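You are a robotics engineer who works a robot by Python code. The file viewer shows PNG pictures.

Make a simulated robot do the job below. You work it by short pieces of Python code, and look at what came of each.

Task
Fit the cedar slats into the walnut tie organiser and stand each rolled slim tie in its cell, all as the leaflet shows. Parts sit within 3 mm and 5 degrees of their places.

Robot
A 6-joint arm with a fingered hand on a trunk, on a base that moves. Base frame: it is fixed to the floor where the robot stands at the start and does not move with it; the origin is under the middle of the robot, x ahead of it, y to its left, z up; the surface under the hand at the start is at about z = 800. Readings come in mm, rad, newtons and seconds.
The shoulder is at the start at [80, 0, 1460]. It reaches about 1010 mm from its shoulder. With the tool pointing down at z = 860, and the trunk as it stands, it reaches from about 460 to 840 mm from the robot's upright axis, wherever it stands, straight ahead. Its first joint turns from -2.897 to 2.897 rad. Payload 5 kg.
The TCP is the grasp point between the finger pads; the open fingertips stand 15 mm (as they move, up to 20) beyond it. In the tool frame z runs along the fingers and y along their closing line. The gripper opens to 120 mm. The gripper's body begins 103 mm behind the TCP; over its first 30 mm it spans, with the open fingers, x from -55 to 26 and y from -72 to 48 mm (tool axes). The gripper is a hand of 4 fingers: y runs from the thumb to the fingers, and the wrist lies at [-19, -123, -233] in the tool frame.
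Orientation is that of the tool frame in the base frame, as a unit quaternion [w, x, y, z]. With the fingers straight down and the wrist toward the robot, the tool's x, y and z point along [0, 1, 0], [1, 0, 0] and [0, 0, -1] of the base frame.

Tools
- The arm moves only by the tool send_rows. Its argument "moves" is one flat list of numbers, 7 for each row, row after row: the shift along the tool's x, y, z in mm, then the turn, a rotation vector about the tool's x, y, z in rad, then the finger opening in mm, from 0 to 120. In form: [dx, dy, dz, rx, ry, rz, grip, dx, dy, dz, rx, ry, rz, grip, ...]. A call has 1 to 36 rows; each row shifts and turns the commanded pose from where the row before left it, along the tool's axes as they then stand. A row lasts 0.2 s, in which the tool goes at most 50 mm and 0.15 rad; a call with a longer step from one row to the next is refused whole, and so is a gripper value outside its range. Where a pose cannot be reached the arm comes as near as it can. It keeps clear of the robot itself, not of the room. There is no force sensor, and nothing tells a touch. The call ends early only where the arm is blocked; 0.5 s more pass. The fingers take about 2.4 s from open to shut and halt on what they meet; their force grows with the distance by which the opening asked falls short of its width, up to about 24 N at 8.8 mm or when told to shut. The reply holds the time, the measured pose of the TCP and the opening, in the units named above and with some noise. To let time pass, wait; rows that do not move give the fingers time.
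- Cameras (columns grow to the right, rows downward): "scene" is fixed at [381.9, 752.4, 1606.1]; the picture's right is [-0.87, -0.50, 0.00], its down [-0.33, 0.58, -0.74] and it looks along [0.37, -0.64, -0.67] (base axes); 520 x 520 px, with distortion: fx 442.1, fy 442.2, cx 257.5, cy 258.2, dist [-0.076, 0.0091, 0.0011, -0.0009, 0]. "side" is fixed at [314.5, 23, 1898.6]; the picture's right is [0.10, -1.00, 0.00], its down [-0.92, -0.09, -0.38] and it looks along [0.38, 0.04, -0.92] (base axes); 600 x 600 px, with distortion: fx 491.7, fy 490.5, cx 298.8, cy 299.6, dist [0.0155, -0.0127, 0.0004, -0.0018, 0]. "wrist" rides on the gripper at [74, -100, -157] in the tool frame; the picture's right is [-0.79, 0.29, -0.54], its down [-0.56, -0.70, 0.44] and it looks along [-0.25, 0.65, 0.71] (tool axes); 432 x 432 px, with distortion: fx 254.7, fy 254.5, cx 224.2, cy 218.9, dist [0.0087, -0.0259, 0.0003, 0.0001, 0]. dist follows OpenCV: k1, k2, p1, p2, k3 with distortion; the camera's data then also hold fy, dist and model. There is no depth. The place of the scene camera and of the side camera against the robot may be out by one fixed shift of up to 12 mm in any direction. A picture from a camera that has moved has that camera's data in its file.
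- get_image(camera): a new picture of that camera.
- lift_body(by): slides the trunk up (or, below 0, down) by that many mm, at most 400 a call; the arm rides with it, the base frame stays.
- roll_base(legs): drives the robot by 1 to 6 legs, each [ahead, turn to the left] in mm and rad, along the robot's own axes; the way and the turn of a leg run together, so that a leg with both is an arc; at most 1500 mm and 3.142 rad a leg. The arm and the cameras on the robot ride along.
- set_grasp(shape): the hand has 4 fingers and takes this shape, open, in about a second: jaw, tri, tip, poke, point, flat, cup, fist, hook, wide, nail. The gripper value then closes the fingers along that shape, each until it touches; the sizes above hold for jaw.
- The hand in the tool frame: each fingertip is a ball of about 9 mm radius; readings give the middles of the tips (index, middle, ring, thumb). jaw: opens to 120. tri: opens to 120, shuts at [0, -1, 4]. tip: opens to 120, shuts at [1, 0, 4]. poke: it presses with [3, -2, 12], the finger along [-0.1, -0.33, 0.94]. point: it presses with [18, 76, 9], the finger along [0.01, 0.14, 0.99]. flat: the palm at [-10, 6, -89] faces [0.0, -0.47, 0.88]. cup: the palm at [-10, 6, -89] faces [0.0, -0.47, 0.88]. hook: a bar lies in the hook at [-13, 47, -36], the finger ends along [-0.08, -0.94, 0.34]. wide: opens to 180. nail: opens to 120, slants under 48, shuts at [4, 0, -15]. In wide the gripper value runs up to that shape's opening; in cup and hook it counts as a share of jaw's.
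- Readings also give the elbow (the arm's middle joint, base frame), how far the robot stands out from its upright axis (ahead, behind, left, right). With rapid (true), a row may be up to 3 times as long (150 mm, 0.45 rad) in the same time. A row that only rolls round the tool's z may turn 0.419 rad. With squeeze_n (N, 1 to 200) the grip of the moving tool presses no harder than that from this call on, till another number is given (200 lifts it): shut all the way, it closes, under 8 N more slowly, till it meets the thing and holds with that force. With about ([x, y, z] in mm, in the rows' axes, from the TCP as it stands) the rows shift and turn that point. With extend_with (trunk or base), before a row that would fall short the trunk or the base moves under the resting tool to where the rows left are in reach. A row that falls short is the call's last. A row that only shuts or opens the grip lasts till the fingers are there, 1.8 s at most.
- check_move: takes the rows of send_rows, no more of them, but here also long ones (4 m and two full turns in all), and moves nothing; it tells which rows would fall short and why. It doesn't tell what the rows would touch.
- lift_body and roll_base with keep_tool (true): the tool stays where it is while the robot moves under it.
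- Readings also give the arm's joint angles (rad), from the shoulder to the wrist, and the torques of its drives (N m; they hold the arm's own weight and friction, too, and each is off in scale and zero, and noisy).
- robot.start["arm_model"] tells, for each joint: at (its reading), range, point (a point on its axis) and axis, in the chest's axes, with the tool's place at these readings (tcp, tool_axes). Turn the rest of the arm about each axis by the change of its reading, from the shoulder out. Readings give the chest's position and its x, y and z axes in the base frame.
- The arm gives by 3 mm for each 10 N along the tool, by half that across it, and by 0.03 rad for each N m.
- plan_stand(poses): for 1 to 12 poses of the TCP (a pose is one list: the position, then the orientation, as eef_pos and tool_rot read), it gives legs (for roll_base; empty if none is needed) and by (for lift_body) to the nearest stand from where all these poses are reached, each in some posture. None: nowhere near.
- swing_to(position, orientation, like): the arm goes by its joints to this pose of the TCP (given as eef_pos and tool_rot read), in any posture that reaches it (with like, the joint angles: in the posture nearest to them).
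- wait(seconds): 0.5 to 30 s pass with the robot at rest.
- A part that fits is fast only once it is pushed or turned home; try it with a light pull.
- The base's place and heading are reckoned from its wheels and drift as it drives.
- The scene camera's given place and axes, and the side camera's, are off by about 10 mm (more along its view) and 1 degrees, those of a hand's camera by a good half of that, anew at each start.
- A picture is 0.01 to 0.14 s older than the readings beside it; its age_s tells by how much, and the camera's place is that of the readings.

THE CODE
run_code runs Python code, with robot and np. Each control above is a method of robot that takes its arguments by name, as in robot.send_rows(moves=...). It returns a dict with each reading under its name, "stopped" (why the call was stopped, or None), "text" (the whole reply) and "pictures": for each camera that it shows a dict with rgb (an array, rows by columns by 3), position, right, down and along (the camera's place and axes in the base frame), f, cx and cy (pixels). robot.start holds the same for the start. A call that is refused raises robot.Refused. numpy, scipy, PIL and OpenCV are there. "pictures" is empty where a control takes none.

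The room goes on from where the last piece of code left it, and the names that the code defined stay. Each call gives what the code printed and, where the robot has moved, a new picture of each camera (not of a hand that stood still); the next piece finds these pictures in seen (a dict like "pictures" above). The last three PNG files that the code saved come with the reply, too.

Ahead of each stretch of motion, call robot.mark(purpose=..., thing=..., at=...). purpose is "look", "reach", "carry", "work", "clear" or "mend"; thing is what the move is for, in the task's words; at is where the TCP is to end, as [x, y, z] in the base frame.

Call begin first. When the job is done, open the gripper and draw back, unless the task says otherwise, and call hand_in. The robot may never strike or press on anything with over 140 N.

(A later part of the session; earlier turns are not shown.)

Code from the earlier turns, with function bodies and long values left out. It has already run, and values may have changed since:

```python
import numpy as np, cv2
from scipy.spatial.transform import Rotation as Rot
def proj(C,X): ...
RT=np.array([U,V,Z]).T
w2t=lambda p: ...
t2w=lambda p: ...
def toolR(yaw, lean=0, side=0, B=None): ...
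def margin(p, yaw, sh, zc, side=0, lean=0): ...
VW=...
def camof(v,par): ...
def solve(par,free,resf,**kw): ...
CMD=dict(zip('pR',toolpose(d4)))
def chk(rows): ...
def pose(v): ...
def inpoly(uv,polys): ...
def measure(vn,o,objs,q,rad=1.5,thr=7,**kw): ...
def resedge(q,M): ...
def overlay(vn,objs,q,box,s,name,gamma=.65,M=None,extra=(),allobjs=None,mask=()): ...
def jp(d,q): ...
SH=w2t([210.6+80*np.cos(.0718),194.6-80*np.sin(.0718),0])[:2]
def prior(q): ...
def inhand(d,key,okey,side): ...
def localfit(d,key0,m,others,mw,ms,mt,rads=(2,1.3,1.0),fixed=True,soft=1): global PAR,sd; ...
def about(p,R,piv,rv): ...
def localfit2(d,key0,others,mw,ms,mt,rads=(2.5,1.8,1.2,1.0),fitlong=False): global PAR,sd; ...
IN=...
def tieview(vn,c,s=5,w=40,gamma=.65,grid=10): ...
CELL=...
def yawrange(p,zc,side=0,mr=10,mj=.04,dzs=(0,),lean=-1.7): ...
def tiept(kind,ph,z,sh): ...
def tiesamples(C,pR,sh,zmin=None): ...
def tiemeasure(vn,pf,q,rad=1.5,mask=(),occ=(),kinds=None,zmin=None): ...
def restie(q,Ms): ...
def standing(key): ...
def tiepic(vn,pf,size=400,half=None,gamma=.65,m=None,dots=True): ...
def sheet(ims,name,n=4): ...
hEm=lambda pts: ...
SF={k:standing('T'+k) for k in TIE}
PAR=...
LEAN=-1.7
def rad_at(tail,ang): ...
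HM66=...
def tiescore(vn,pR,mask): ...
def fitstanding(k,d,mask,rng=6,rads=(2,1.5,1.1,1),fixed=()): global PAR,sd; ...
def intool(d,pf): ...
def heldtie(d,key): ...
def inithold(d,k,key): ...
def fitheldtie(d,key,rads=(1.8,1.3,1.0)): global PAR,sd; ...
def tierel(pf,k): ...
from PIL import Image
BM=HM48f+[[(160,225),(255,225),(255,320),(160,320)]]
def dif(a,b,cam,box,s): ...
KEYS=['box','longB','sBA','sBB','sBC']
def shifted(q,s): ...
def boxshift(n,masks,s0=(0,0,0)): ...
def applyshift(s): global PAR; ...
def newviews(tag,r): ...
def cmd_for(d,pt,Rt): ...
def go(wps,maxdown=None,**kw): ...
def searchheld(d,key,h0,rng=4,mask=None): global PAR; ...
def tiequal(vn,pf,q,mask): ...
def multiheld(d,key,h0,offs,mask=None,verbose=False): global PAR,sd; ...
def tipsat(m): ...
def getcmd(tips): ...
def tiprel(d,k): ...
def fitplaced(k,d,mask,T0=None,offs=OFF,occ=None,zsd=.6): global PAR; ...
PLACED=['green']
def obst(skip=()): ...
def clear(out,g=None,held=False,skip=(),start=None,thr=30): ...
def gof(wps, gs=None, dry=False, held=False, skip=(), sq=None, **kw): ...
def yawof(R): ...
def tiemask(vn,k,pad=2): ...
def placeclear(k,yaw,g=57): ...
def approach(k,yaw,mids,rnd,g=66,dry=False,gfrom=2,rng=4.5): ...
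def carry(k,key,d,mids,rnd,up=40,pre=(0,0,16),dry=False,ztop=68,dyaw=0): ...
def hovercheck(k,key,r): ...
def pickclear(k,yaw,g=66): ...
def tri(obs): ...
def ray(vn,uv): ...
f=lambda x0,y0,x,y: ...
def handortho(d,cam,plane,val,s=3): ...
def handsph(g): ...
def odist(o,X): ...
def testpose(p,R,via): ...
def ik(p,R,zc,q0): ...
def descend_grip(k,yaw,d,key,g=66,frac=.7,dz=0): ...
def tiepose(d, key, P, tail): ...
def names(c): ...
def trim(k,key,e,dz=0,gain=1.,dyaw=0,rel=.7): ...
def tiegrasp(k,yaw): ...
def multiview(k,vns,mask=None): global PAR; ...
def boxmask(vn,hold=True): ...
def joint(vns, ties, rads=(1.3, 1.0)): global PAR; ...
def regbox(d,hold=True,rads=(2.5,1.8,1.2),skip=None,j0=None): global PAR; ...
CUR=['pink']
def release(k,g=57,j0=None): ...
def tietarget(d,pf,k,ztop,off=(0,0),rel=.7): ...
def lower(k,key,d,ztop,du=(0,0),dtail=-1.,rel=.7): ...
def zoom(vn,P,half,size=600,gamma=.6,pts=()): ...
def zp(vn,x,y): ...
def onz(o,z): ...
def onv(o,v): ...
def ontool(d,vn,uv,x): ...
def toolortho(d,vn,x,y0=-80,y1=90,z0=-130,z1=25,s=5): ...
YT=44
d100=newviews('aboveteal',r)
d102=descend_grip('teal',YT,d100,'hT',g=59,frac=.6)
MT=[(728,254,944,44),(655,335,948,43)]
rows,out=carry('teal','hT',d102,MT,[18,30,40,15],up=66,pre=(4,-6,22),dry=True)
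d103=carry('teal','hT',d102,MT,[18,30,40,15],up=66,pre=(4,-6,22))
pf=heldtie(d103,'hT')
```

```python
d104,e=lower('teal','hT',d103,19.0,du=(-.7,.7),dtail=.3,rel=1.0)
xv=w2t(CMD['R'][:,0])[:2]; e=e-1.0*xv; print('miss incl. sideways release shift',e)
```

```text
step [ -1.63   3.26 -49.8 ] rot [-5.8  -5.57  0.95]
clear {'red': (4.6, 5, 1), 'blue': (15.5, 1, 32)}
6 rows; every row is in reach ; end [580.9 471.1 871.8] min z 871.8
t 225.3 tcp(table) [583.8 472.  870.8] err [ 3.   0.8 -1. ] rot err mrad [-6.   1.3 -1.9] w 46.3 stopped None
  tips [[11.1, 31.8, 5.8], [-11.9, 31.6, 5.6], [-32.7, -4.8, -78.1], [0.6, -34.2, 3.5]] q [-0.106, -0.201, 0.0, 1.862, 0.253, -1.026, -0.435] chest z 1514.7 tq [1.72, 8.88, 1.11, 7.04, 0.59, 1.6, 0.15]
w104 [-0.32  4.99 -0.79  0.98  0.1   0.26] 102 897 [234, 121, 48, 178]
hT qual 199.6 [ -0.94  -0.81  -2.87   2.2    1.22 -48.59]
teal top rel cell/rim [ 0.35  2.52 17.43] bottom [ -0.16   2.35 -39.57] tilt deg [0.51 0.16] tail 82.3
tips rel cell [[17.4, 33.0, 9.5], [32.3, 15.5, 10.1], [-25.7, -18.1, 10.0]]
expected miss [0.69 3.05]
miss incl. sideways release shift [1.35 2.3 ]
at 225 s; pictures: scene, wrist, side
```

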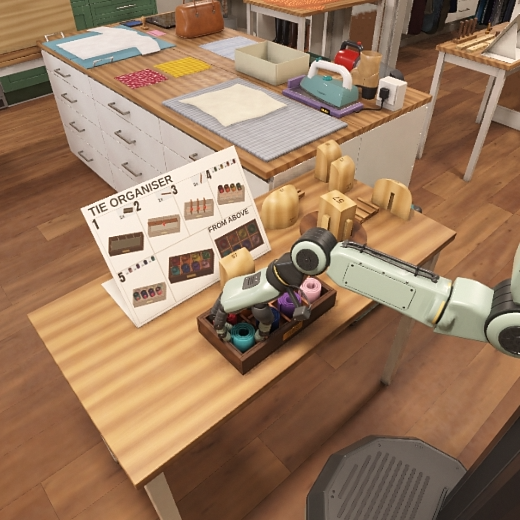

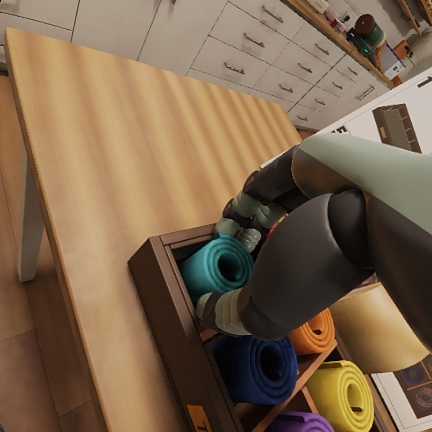

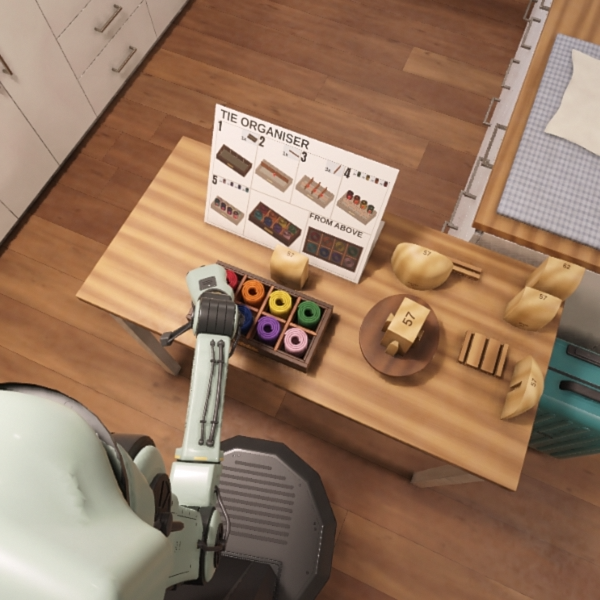

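```python
d105,e=trim('teal','hT',np.array([1.2,2.4]),dz=1.4,gain=.95,rel=1.0)
e=e-.7*xv; print('miss incl. sideways release shift',e)
```

```text
clear {'red': (4.7, 1, 1), 'blue': (15.5, 2, 45)}
2 rows; every row is in reach ; end [579.7 468.9 873.2] min z 872.5
t 226.2 tcp(table) [581.5 467.9 872.5] err [ 1.8 -0.9 -0.7] rot err mrad [-6.   1.3 -1.9] w 46.1 stopped None
  tips [[11.1, 31.8, 5.8], [-11.9, 33.0, 4.6], [-32.7, -4.8, -78.1], [0.2, -32.6, 3.6]] q [-0.099, -0.209, 0.0, 1.874, 0.257, -1.031, -0.442] chest z 1514.7 tq [1.71, 7.7, 1.39, 6.66, 0.5, 0.93, 0.11]
w105 [ 0.33  3.96 -0.4   1.16  0.48  0.52] 97 902 [248, 104, 63, 161]
hT qual 199.6 [ -1.13  -0.16  -2.52   2.9   -0.1  -50.77]
teal top rel cell/rim [-0.74 -0.11 19.22] bottom [ -0.84  -1.69 -37.75] tilt deg [0.09 1.58] tail 80.2
tips rel cell [[15.7, 30.1, 11.7], [31.6, 13.5, 13.3], [-25.9, -20.3, 12.1]]
expected miss [-0.07 -0.69]
miss incl. sideways release shift [ 0.4  -1.22]
at 226 s; pictures: scene, wrist, side
```

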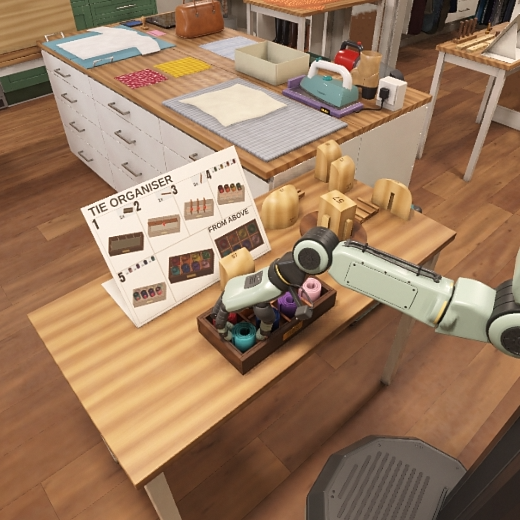

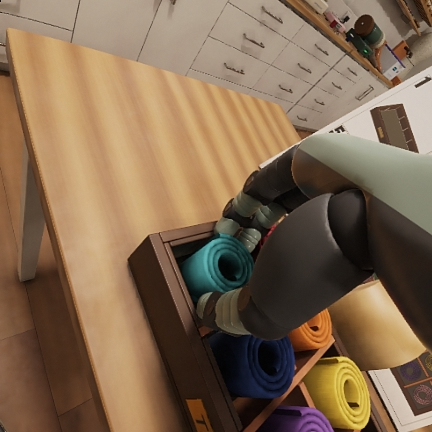

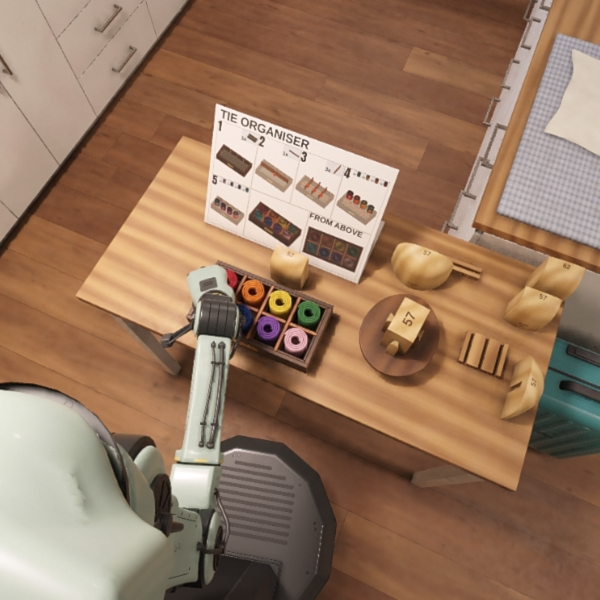

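```python
d106,e=trim('teal','hT',np.array([0.,-.3]),dz=2.0,rel=1.0)
e=e-.7*xv; print('miss incl. sideways release shift',e)
```

```text
clear {'red': (4.9, 1, 1), 'blue': (15.6, 1, 45)}
1 rows; every row is in reach ; end [579.7 469.2 875.2] min z 875.2
t 226.6 tcp(table) [581.3 468.7 873.9] err [ 1.6 -0.4 -1.3] rot err mrad [-6.   1.3 -1.9] w 46.1 stopped None
  tips [[11.1, 31.8, 5.8], [-11.7, 31.8, 5.2], [-32.7, -4.8, -78.1], [-1.1, -34.0, 4.1]] q [-0.099, -0.208, 0.0, 1.88, 0.257, -1.038, -0.44] chest z 1514.7 tq [1.25, 9.08, 1.81, 7.54, 0.34, 1.56, 0.16]
w106 [ 0.1   5.2  -0.49  0.76 -0.01 -0.04] 92 908 [257, 102, 66, 157]
hT qual 192.5 [ -0.98  -0.42  -2.52   2.84  -0.1  -51.06]
teal top rel cell/rim [-1.54 -0.49 20.85] bottom [ -1.67  -2.05 -36.13] tilt deg [0.13 1.57] tail 79.8
tips rel cell [[15.2, 29.8, 13.3], [30.1, 12.6, 14.3], [-26.6, -22.5, 13.2]]
expected miss [-0.89 -1.06]
miss incl. sideways release shift [-0.43 -1.59]
at 227 s; pictures: scene, wrist, side
```

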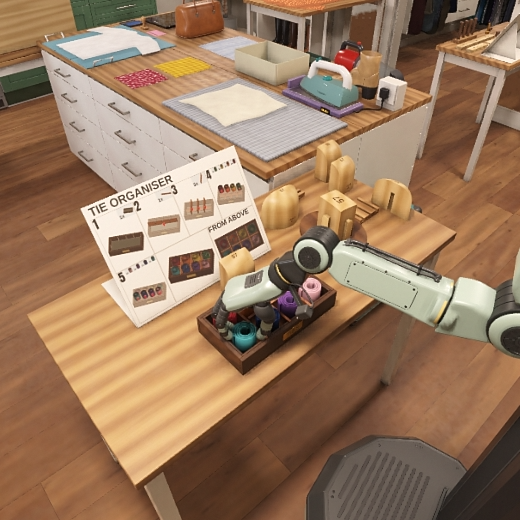

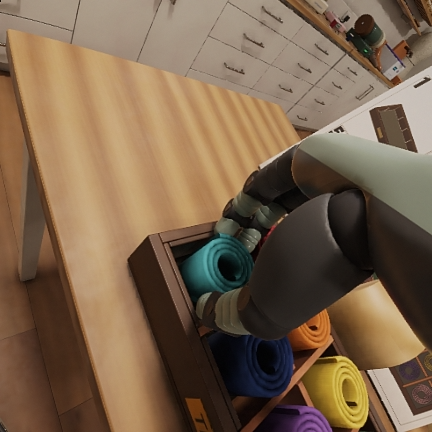

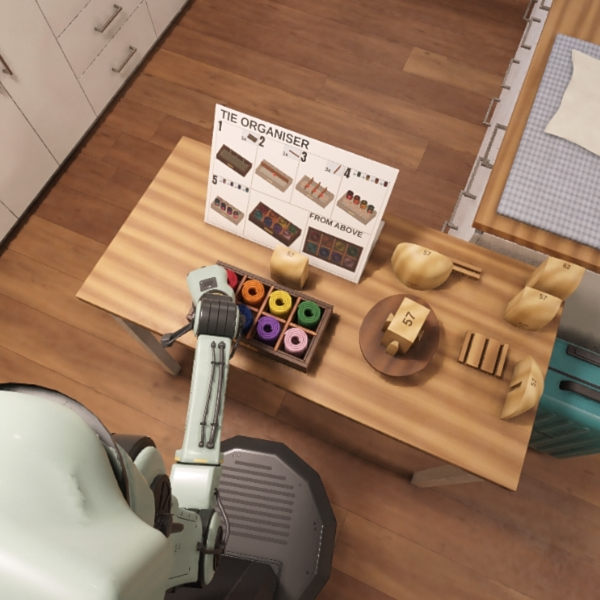

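```python
TAIL=82.
d107=release('teal',55); Image.fromarray(tiepic(d107['vn'],SF['teal'],500,half=55,gamma=.5)).save('/tmp/t.png')
```

```text
t 228.1 tcp(table) [581.8 468.9 874.2] err [ 2.1 -0.3 -1. ] rot err mrad [-6.   1.3 -1.9] w 54.6 stopped None
  tips [[11.1, 36.5, 5.3], [-12.2, 37.0, 5.0], [-32.7, -6.5, -67.8], [0.5, -37.3, 4.3]] q [-0.099, -0.208, 0.0, 1.88, 0.257, -1.038, -0.44] chest z 1514.7 tq [1.84, 9.2, 1.91, 6.98, 0.31, 1.52, 0.09]
w107 [-0.13  5.58 -1.12  1.07  0.12  0.1 ] 92 906 [254, 103, 65, 158]
tips rel cell [[19.2, 33.1, 14.2], [34.8, 15.8, 14.9], [-29.7, -23.3, 13.2]]
teal qual 208.0 2nd [208, 205, 204, 204, 204, 195, 108, 102, 88]
teal top rel cell/rim [-0.74  0.42 15.49] bottom [ -0.62   0.42 -41.51] tilt deg [-0.12  0.  ] tail 76.6
at 228 s; pictures: scene, wrist, side, t.png
```

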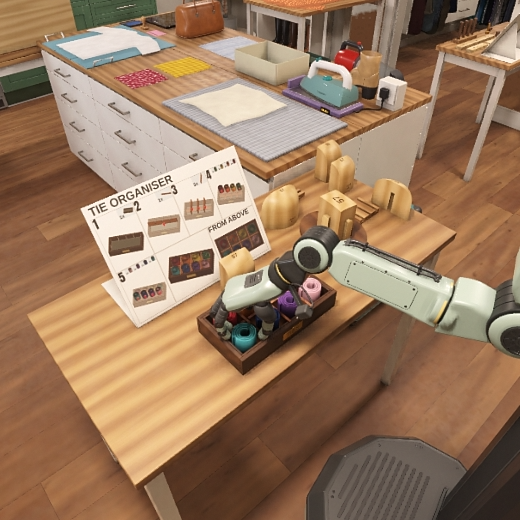

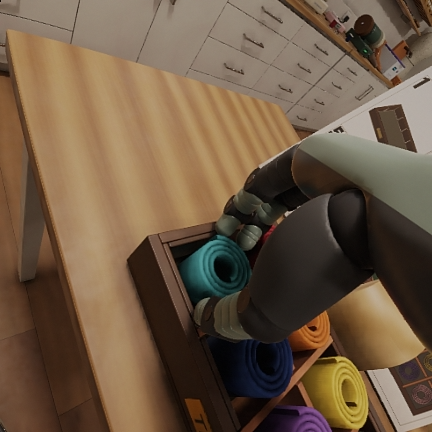

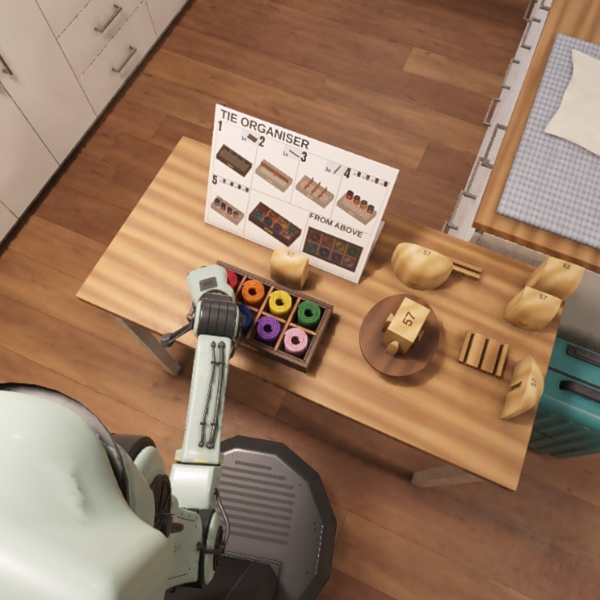

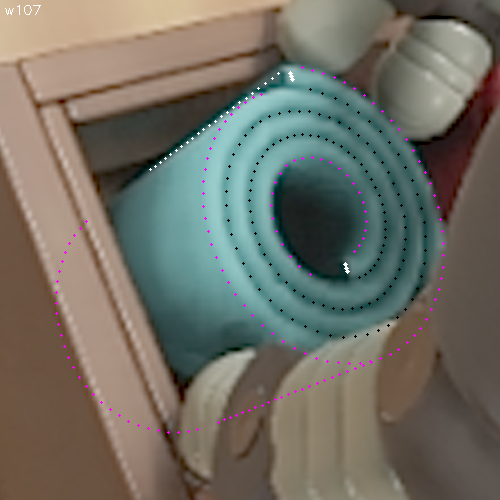

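```python
C107=camof(VW['w107'],PAR); p107,R107=jp(d107,PAR)
def viewat(p,R):
    C=dict(C107); dR=R@R107.T; C['R']=dR@C107['R']; C['p']=p+dR@(C107['p']-p107); return C
a_=np.arange(0,6.28,.5); Xs=np.array([t2w(CELL[k]+[28*np.cos(t_),28*np.sin(t_),16]) for k in CELL for t_ in a_])
res=[]
for u in range(560,720,30):
  for v in range(380,700,40):
    for z in (980,1020,1060):
      for y in (30,45,60,75,90):
        R_=toolR(y,LEAN); C=viewat(t2w([u,v,z]),R_)
        if ((Xs-C['p'])@C['R'][:,2]).min()<50: continue
        uv=proj(C,Xs); ok=(uv.min(1)>6)&(uv.max(1)<426)&~inpoly(uv,HM66)
        if ok.mean()>.97: res.append((u,v,z,y,round(ok.mean(),2),round(np.linalg.norm(C['p']-t2w(PAR['box'][:3]))),round(margin([u,v,z],y,SH,1514,0,LEAN)[2])))
print(len(res)); print(sorted(res,key=lambda t:t[5])[:40])
```

```text
0
[]
at 228 s; pictures: none, as the robot has not moved
```

```python
res=[]
for u in range(500,760,30):
  for v in range(200,700,40):
    for z in (980,1020,1060,1100):
      for y in (15,30,45,60,75,90):
        R_=toolR(y,LEAN); C=viewat(t2w([u,v,z]),R_)
        if ((Xs-C['p'])@C['R'][:,2]).min()<50: continue
        uv=proj(C,Xs); ok=(uv.min(1)>4)&(uv.max(1)<428)&~inpoly(uv,HM66)
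        res.append((u,v,z,y,round(float(ok.mean()),2),round(np.linalg.norm(C['p']-t2w(PAR['box'][:3]))),round(margin([u,v,z],y,SH,1514,0,LEAN)[2])))
res=[t_ for t_ in res if t_[6]>290]
print(sorted(res,key=lambda t:(-t[4],t[5]))[:45]); print(HM66)
```

```text
[(680, 320, 980, 60, 1.0, 299, 422), (650, 320, 980, 75, 1.0, 312, 426), (680, 280, 980, 60, 1.0, 315, 430), (680, 280, 980, 75, 1.0, 327, 465), (650, 240, 980, 45, 1.0, 329, 381), (680, 240, 980, 60, 1.0, 335, 443), (680, 320, 1020, 60, 1.0, 336, 422), (650, 320, 1020, 45, 1.0, 337, 360), (680, 280, 980, 90, 1.0, 337, 498), (710, 280, 980, 90, 1.0, 338, 527), (590, 240, 980, 30, 1.0, 339, 293), (620, 240, 980, 45, 1.0, 339, 353), (650, 240, 980, 60, 1.0, 342, 414), (650, 320, 1020, 60, 1.0, 343, 392), (650, 280, 1020, 45, 1.0, 348, 368), (650, 320, 1020, 75, 1.0, 348, 426), (710, 240, 980, 75, 1.0, 348, 505), (650, 200, 980, 45, 1.0, 349, 397), (680, 240, 980, 75, 1.0, 349, 477), (620, 240, 980, 60, 1.0, 350, 387), (590, 240, 980, 45, 1.0, 351, 325), (680, 280, 1020, 60, 1.0, 351, 430), (680, 320, 1020, 90, 1.0, 351, 490), (650, 320, 1020, 90, 1.0, 353, 460), (650, 240, 980, 75, 1.0, 354, 448), (590, 200, 980, 30, 1.0, 355, 311), (650, 280, 1020, 60, 1.0, 357, 401), (620, 200, 980, 45, 1.0, 358, 370), (680, 200, 980, 60, 1.0, 359, 458), (680, 280, 1020, 75, 1.0, 361, 465), (680, 240, 980, 90, 1.0, 362, 509), (710, 240, 980, 90, 1.0, 362, 537), (650, 240, 1020, 45, 1.0, 363, 381), (650, 200, 980, 60, 1.0, 365, 431), (650, 280, 1020, 75, 1.0, 365, 436), (740, 240, 980, 90, 1.0, 365, 566), (680, 240, 1020, 60, 1.0, 369, 443), (590, 200, 980, 45, 1.0, 370, 344), (680, 280, 1020, 90, 1.0, 371, 498), (710, 280, 1020, 90, 1.0, 371, 527), (590, 240, 1020, 30, 1.0, 372, 293), (620, 240, 1020, 45, 1.0, 372, 353), (620, 200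, 980, 60, 1.0, 373, 404), (710, 200, 980, 75, 1.0, 373, 519), (680, 320, 1060, 60, 1.0, 374, 422)]
[[(187, 330), (193, 310), (213, 299), (240, 290), (246, 270), (250, 250), (236, 243), (234, 232), (215, 230), (216, 208), (245, 165), (300, 130), (432, 130), (432, 360), (350, 300), (290, 340), (262, 352), (228, 352), (195, 345)]]
at 228 s; pictures: none, as the robot has not moved
```

```python
pe=t2w([635,265,1030])
W=[(CMD['p']+[0,0,40],CMD['R'],55,25),(pe,toolR(48,LEAN),100)]
robot.mark(purpose='clear',thing='teal tie',at=[float(x) for x in pe])
rows,out=gof(W,gs=[(0,55),(3,100)],dry=True,rnd=14); assert 'every' in chk(rows)
r=gof(W,gs=[(0,55),(3,100)],rnd=14)
CUR[0]=None
d108=newviews('final',r)
Image.fromarray(cv2.resize(d108['wrist']['f32'][120:432,0:260].clip(0,255).astype(np.uint8),None,fx=3.5,fy=3.5,interpolation=cv2.INTER_CUBIC)).save('/tmp/a.png')
```

```text
clear {'box': (6.0, 1, 11), 'red': (3.7, 1, 1), 'blue': (17.9, 1, 11), 'teal': (-0.0, 1, 1)}
9 rows; every row is in reach ; end [ 635.  265. 1030.] min z 883.4
clear {'box': (6.0, 1, 11), 'red': (3.7, 1, 1), 'blue': (17.9, 1, 11), 'teal': (-0.0, 1, 1)}
9 rows; every row is in reach ; end [ 635.  265. 1030.] min z 883.4
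t 230.4 tcp(table) [ 637.5  266.7 1029. ] err [ 2.5  1.7 -1. ] rot err mrad [-3.8 -0.4  2.4] w 101.3 stopped None
  tips [[10.4, 59.5, 5.6], [-11.5, 59.6, 4.3], [-32.5, -7.9, -64.9], [-0.8, -60.8, 4.3]] q [0.56, 0.051, 0.0, 2.086, 0.621, -1.775, -0.908] chest z 1514.7 tq [1.18, 14.17, 1.89, 4.91, 0.98, 1.0, 0.05]
at 230 s; pictures: scene, wrist, side, a.png
```

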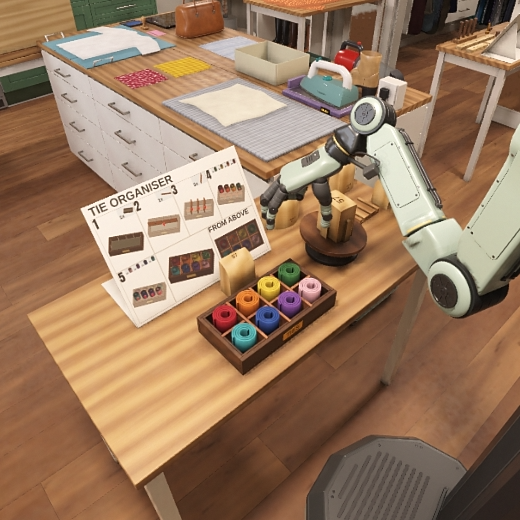

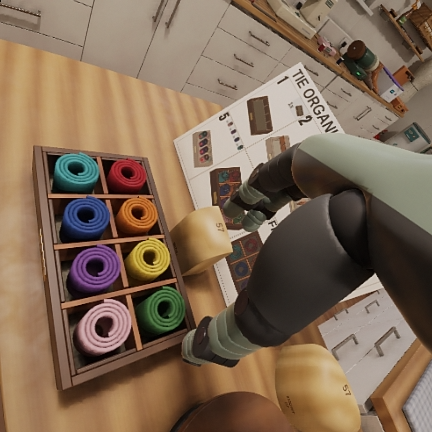

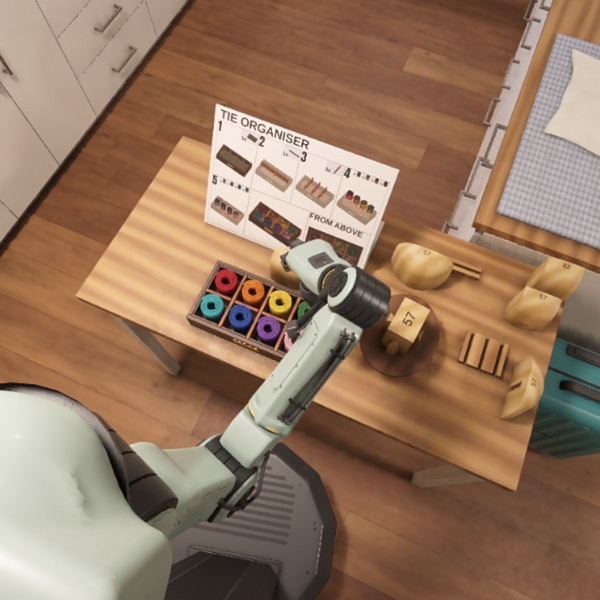

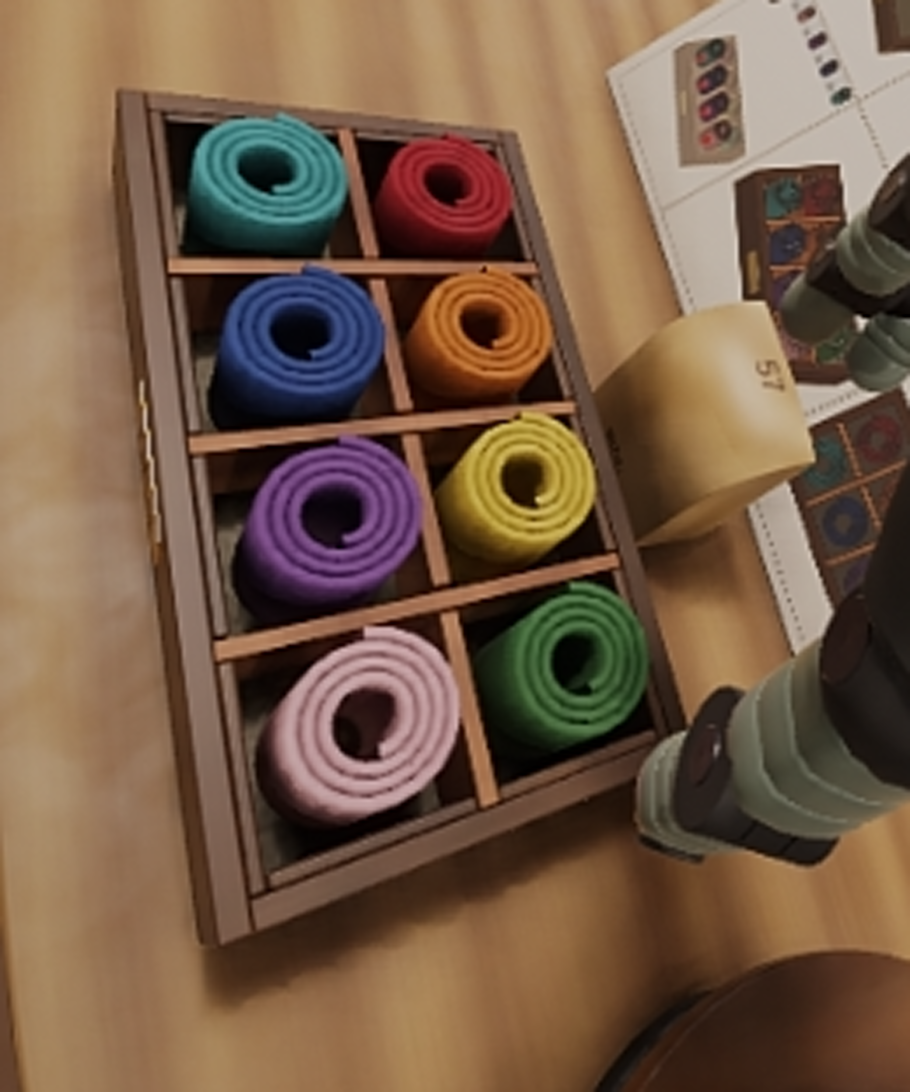

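```python
HF=[[(178,330),(200,312),(240,295),(260,250),(222,230),(222,200),(250,160),(300,130),(432,130),(432,360),(262,370),(180,368)]]
v='w108'; j='jw108'; PAR[j]=np.zeros(6)
def bm(v,base):
    m=list(base)
    for k in PLACED:
        C=camof(VW[v],PAR); p,R=SF[k](PAR); X=np.array([[28*np.cos(t_),28*np.sin(t_),z] for t_ in np.arange(0,6.28,.3) for z in(0,-16)])@R.T+p
        m.append([tuple(x) for x in cv2.convexHull(proj(C,X).astype(np.float32))[:,0].round().astype(int)])
    return m
for rad in (2.5,1.8,1.2,1.):
    Ml=[measure(v,o,IN,PAR,rad=rad,mask=bm(v,HF)) for o in IN]
    PAR,_,s=solve(PAR,[j],lambda z:np.r_[resedge(z,Ml),z[j]/([.004]*3+[2.]*3)],max_nfev=10)
print(PAR[j]*([1000]*3+[1]*3),s.cost,len(s.fun))
for k in CELL:
    fitplaced(k,d108,HF,T0=np.r_[PAR['T'+k][:2],871.9,np.radians(82.6)],offs=[(0,0,0,0),(0,0,0,.06),(0,0,0,-.06)],zsd=.3)
sheet([tiepic(v,SF[k],370,gamma=.6) for k in CELL],'/tmp/a.png',4)
print('box shift since the push'); MS2={'side':[[(285,240),(400,240),(400,420),(270,420),(285,330)]]+bm('side108',[]),'scene':bm('scene108',[])}; boxshift(108,MS2)
for k in KEYS[1:]:
    pb,Rb=pose(PAR['box']); p_,R_=pose(PAR[k]); print(k,(Rb.T@(p_-pb)).round(1),np.degrees(Rot.from_matrix(Rb.T@R_).as_rotvec()).round(1))
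overlay(v,IN,PAR,(20,135,210,400),3.6,'/tmp/b.png',mask=bm(v,HF))
# leaflet, rectified
def leafortho(vn,s=3.2):
    A=np.array([797,612.7,808.]); up=np.array([151,0,259.]); L=np.linalg.norm(up); up/=L; X_,Y_=np.meshgrid(np.arange(0,420,1/s),np.arange(150,0,-1/s))
    P=A+X_.ravel()[:,None]*[0,-1,0]+Y_.ravel()[:,None]*up; uv=proj(camof(VW[vn],PAR),P@RT.T).reshape(*X_.shape,2).astype(np.float32)
    return (255*(np.clip(cv2.remap(VW[vn]['c']['f32'],uv[...,0],uv[...,1],cv2.INTER_CUBIC),0,255)/255)**.7).astype(np.uint8)
Image.fromarray(np.vstack([leafortho('w57'),leafortho('w98'),leafortho('side94')])).save('/tmp/c.png')
```

```text
[ 1.38 -0.03 -0.92  0.05  0.13 -0.62] 115.00406522064873 1124
red qual 317.1 2nd [317, 317, 317]
red top rel cell/rim [-1.24 -1.02 15.99] bottom [ -1.12  -1.02 -41.01] tilt deg [-0.12  0.  ] tail 81.3
orange qual 333.1 2nd [333, 331, 331]
orange top rel cell/rim [-0.57 -0.5  15.93] bottom [ -0.46  -0.5  -41.07] tilt deg [-0.12  0.  ] tail 78.9
yellow qual 352.2 2nd [352, 352, 352]
yellow top rel cell/rim [-0.07  0.65 15.96] bottom [  0.05   0.65 -41.04] tilt deg [-0.12  0.  ] tail 83.4
green qual 318.6 2nd [319, 309, 309]
green top rel cell/rim [ 1.86 -0.57 15.74] bottom [  1.98  -0.57 -41.26] tilt deg [-0.12  0.  ] tail 79.3
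teal qual 341.1 2nd [341, 341, 341]
teal top rel cell/rim [-0.65  0.29 15.77] bottom [ -0.53   0.29 -41.23] tilt deg [-0.12  0.  ] tail 78.2
blue qual 343.4 2nd [343, 343, 343]
blue top rel cell/rim [ 1.19 -1.12 15.67] bottom [  1.3   -1.12 -41.33] tilt deg [-0.12  0.  ] tail 80.9
purple qual 335.4 2nd [335, 335, 332]
purple top rel cell/rim [ 1.25 -1.14 15.79] bottom [  1.36  -1.15 -41.21] tilt deg [-0.12  0.  ] tail 80.6
pink qual 340.7 2nd [341, 341, 340]
pink top rel cell/rim [-0.13  0.49 15.86] bottom [ -0.02   0.49 -41.14] tilt deg [-0.12  0.  ] tail 85.2
box shift since the push
108 [ 0.1  -0.01  0.04] [0.07 0.08 0.05] 54.8 926
longB [-0.5  0.   0.2] [ 0.  -0.4 -0. ]
sBA [ -0.6 -68.    0.3] [-0.  -0.1  0. ]
sBB [-0.6 -0.   0.3] [-0.  -0.1  0. ]
sBC [-0.6 68.   0.3] [-0.  -0.1  0. ]
at 230 s; pictures: a.png, b.png, c.png
```

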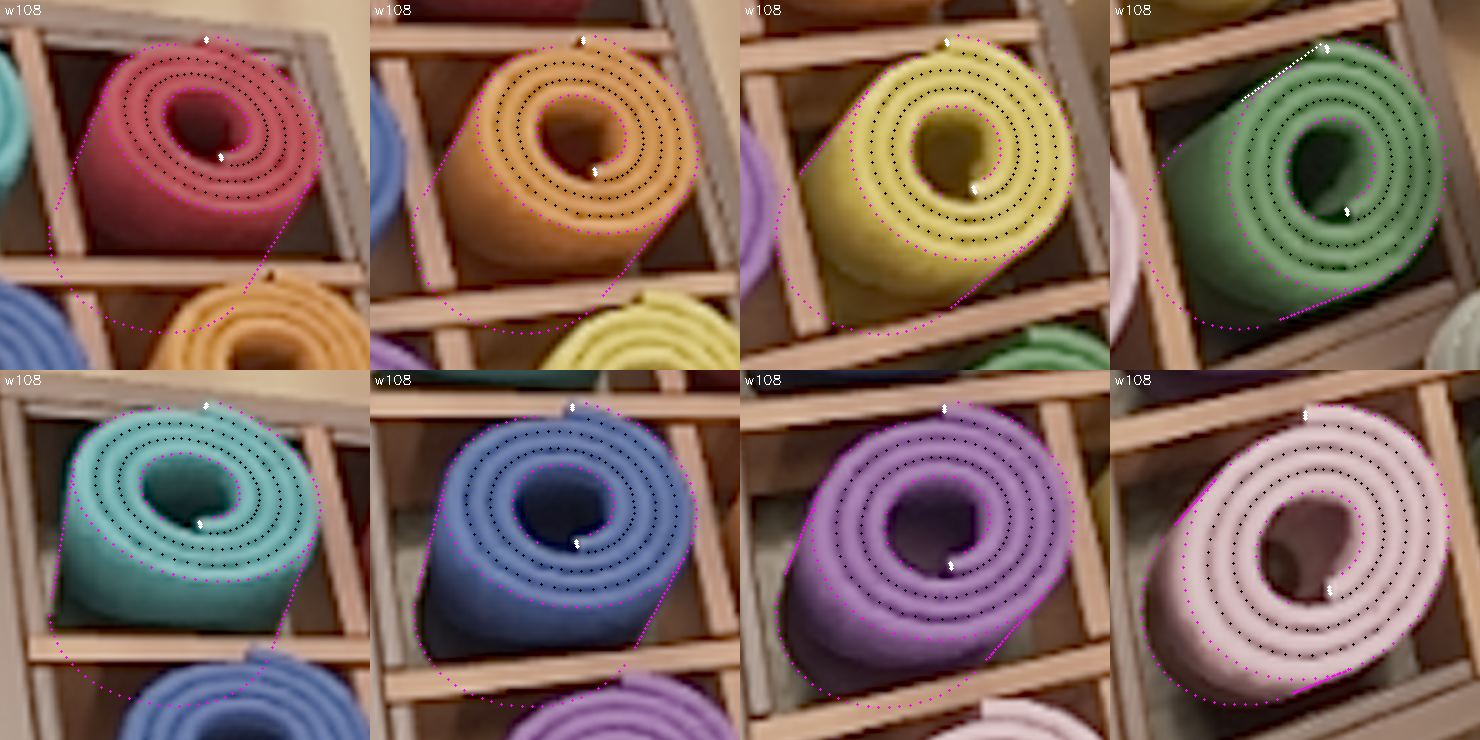

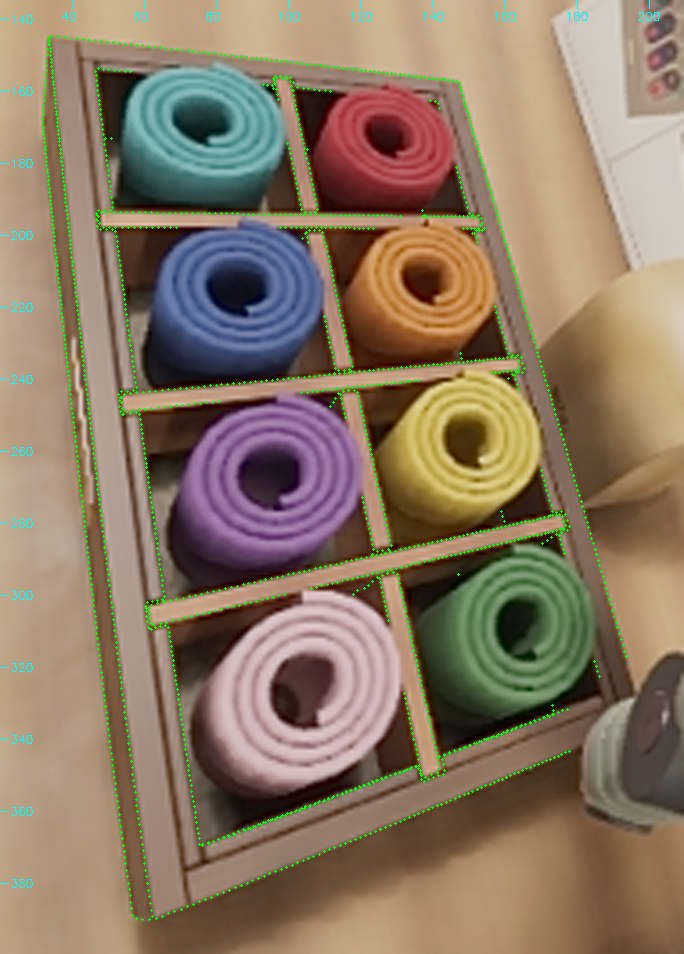

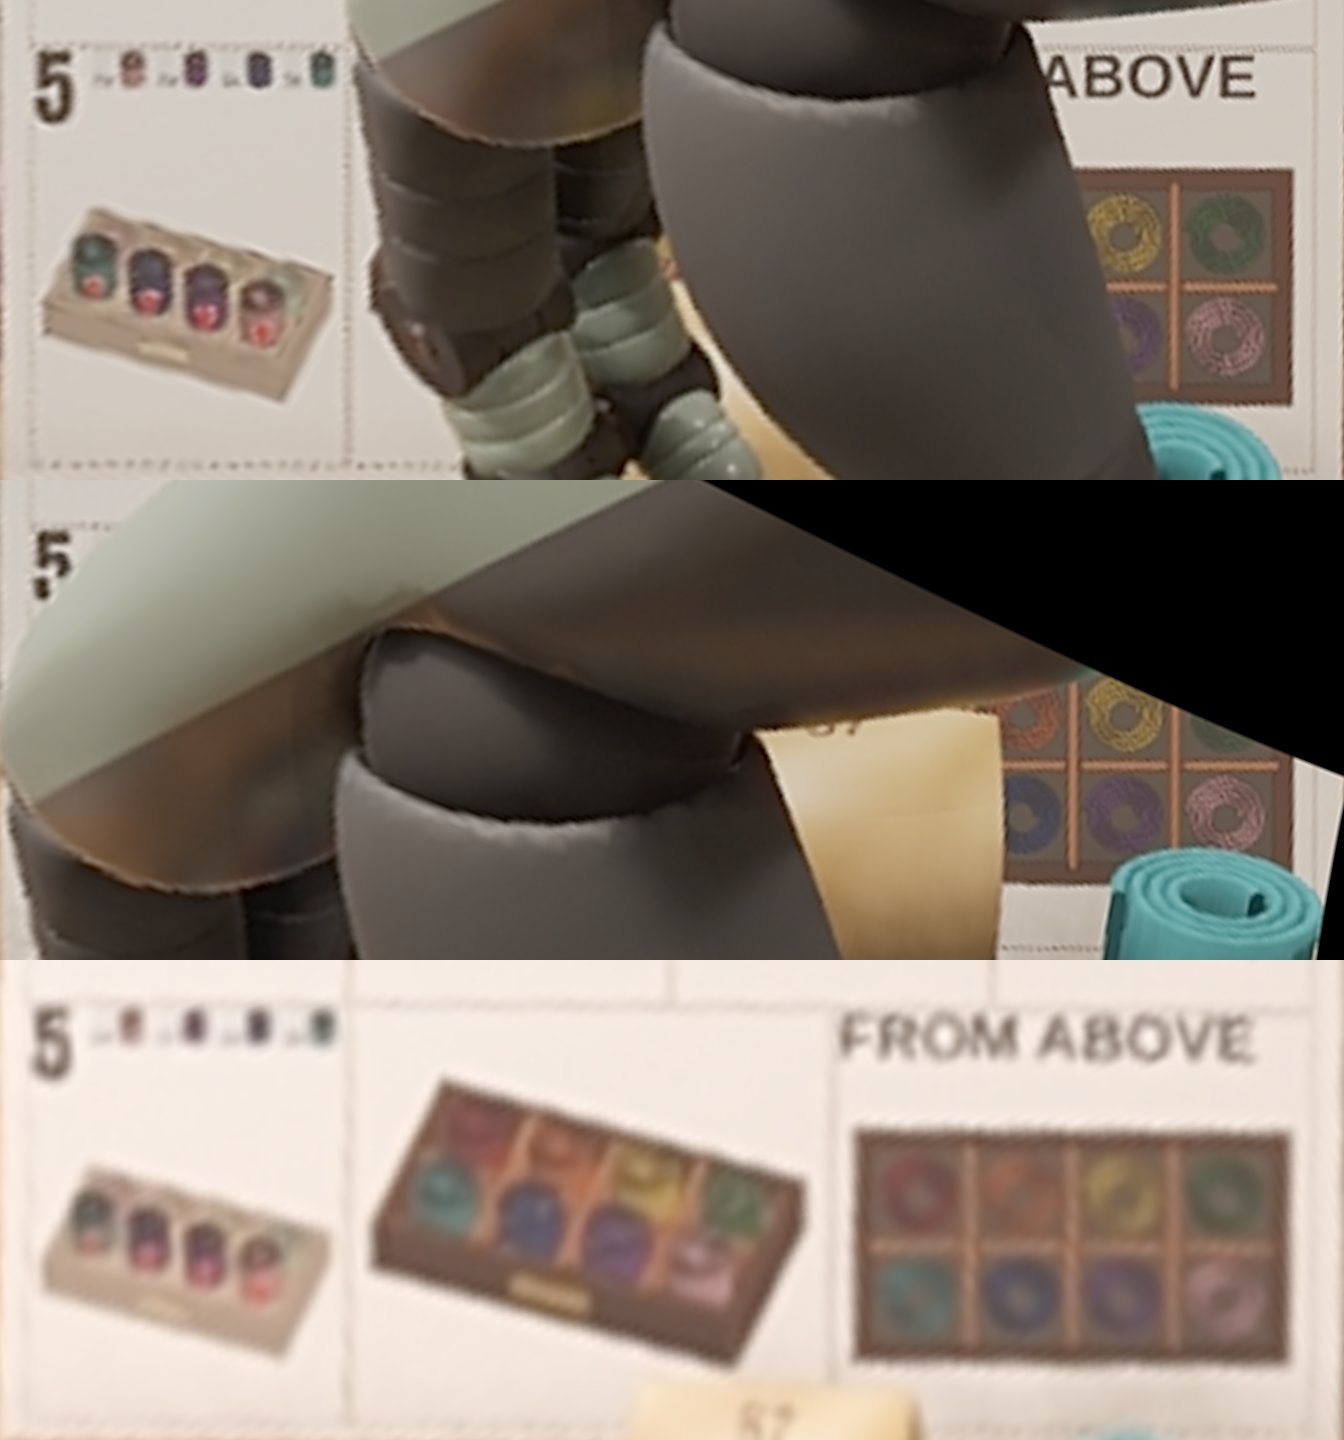

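```python
st_=robot.start['pictures']
def dif2(A,B,box,s):
    x0,y0,x1,y1=box; A=A[y0:y1,x0:x1].astype(float);B=B[y0:y1,x0:x1].astype(float)
    return cv2.resize(np.vstack([A,B,np.clip(128+2*(B-A),0,255)]).astype(np.uint8),None,fx=s,fy=s,interpolation=cv2.INTER_CUBIC)
Image.fromarray(dif2(st_['side']['rgb'],d107['side']['rgb'],(70,95,600,495),1.15)).save('/tmp/a.png')
Image.fromarray(dif2(st_['scene']['rgb'],d108['scene']['rgb'],(20,130,470,420),1.5)).save('/tmp/b.png')
```

```text
at 230 s; pictures: a.png, b.png
```

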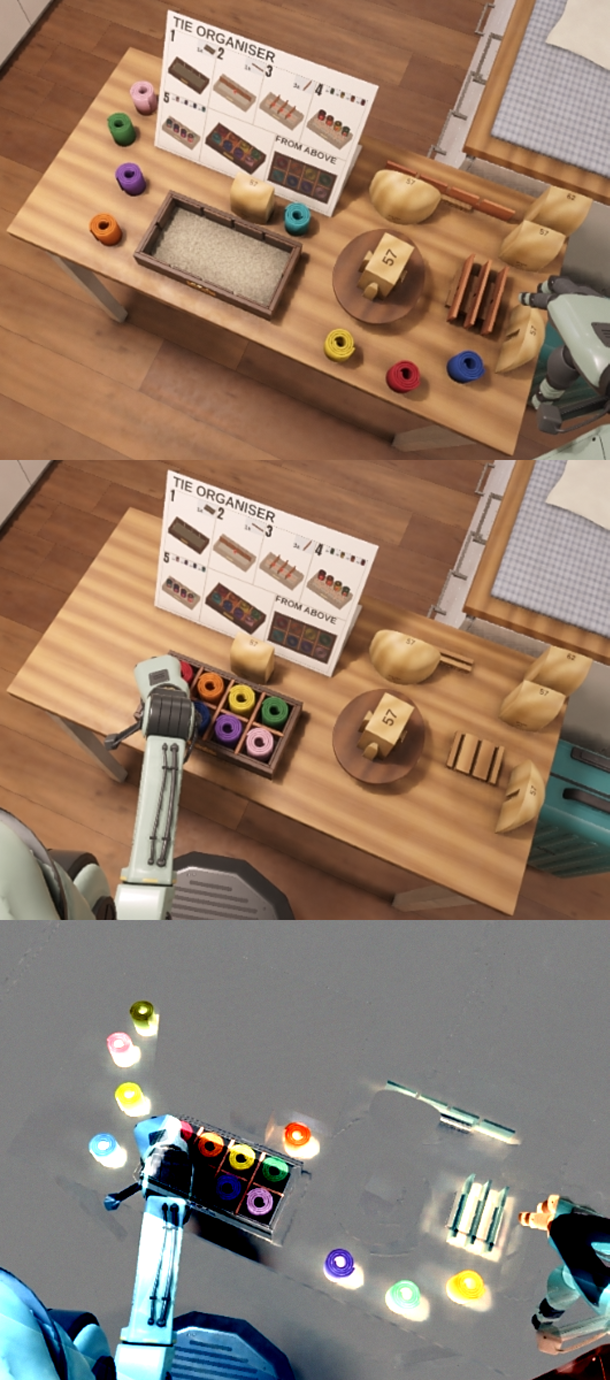

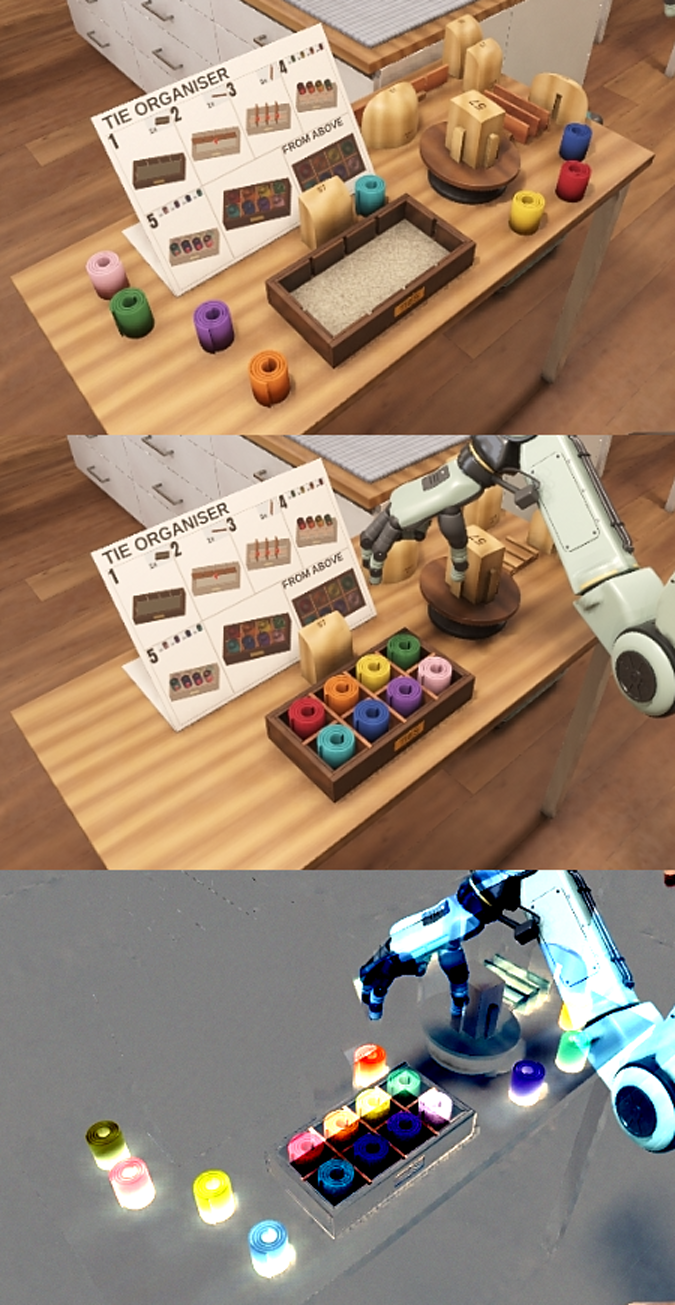

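Request:
hand_in()

```text
Handed in.
```

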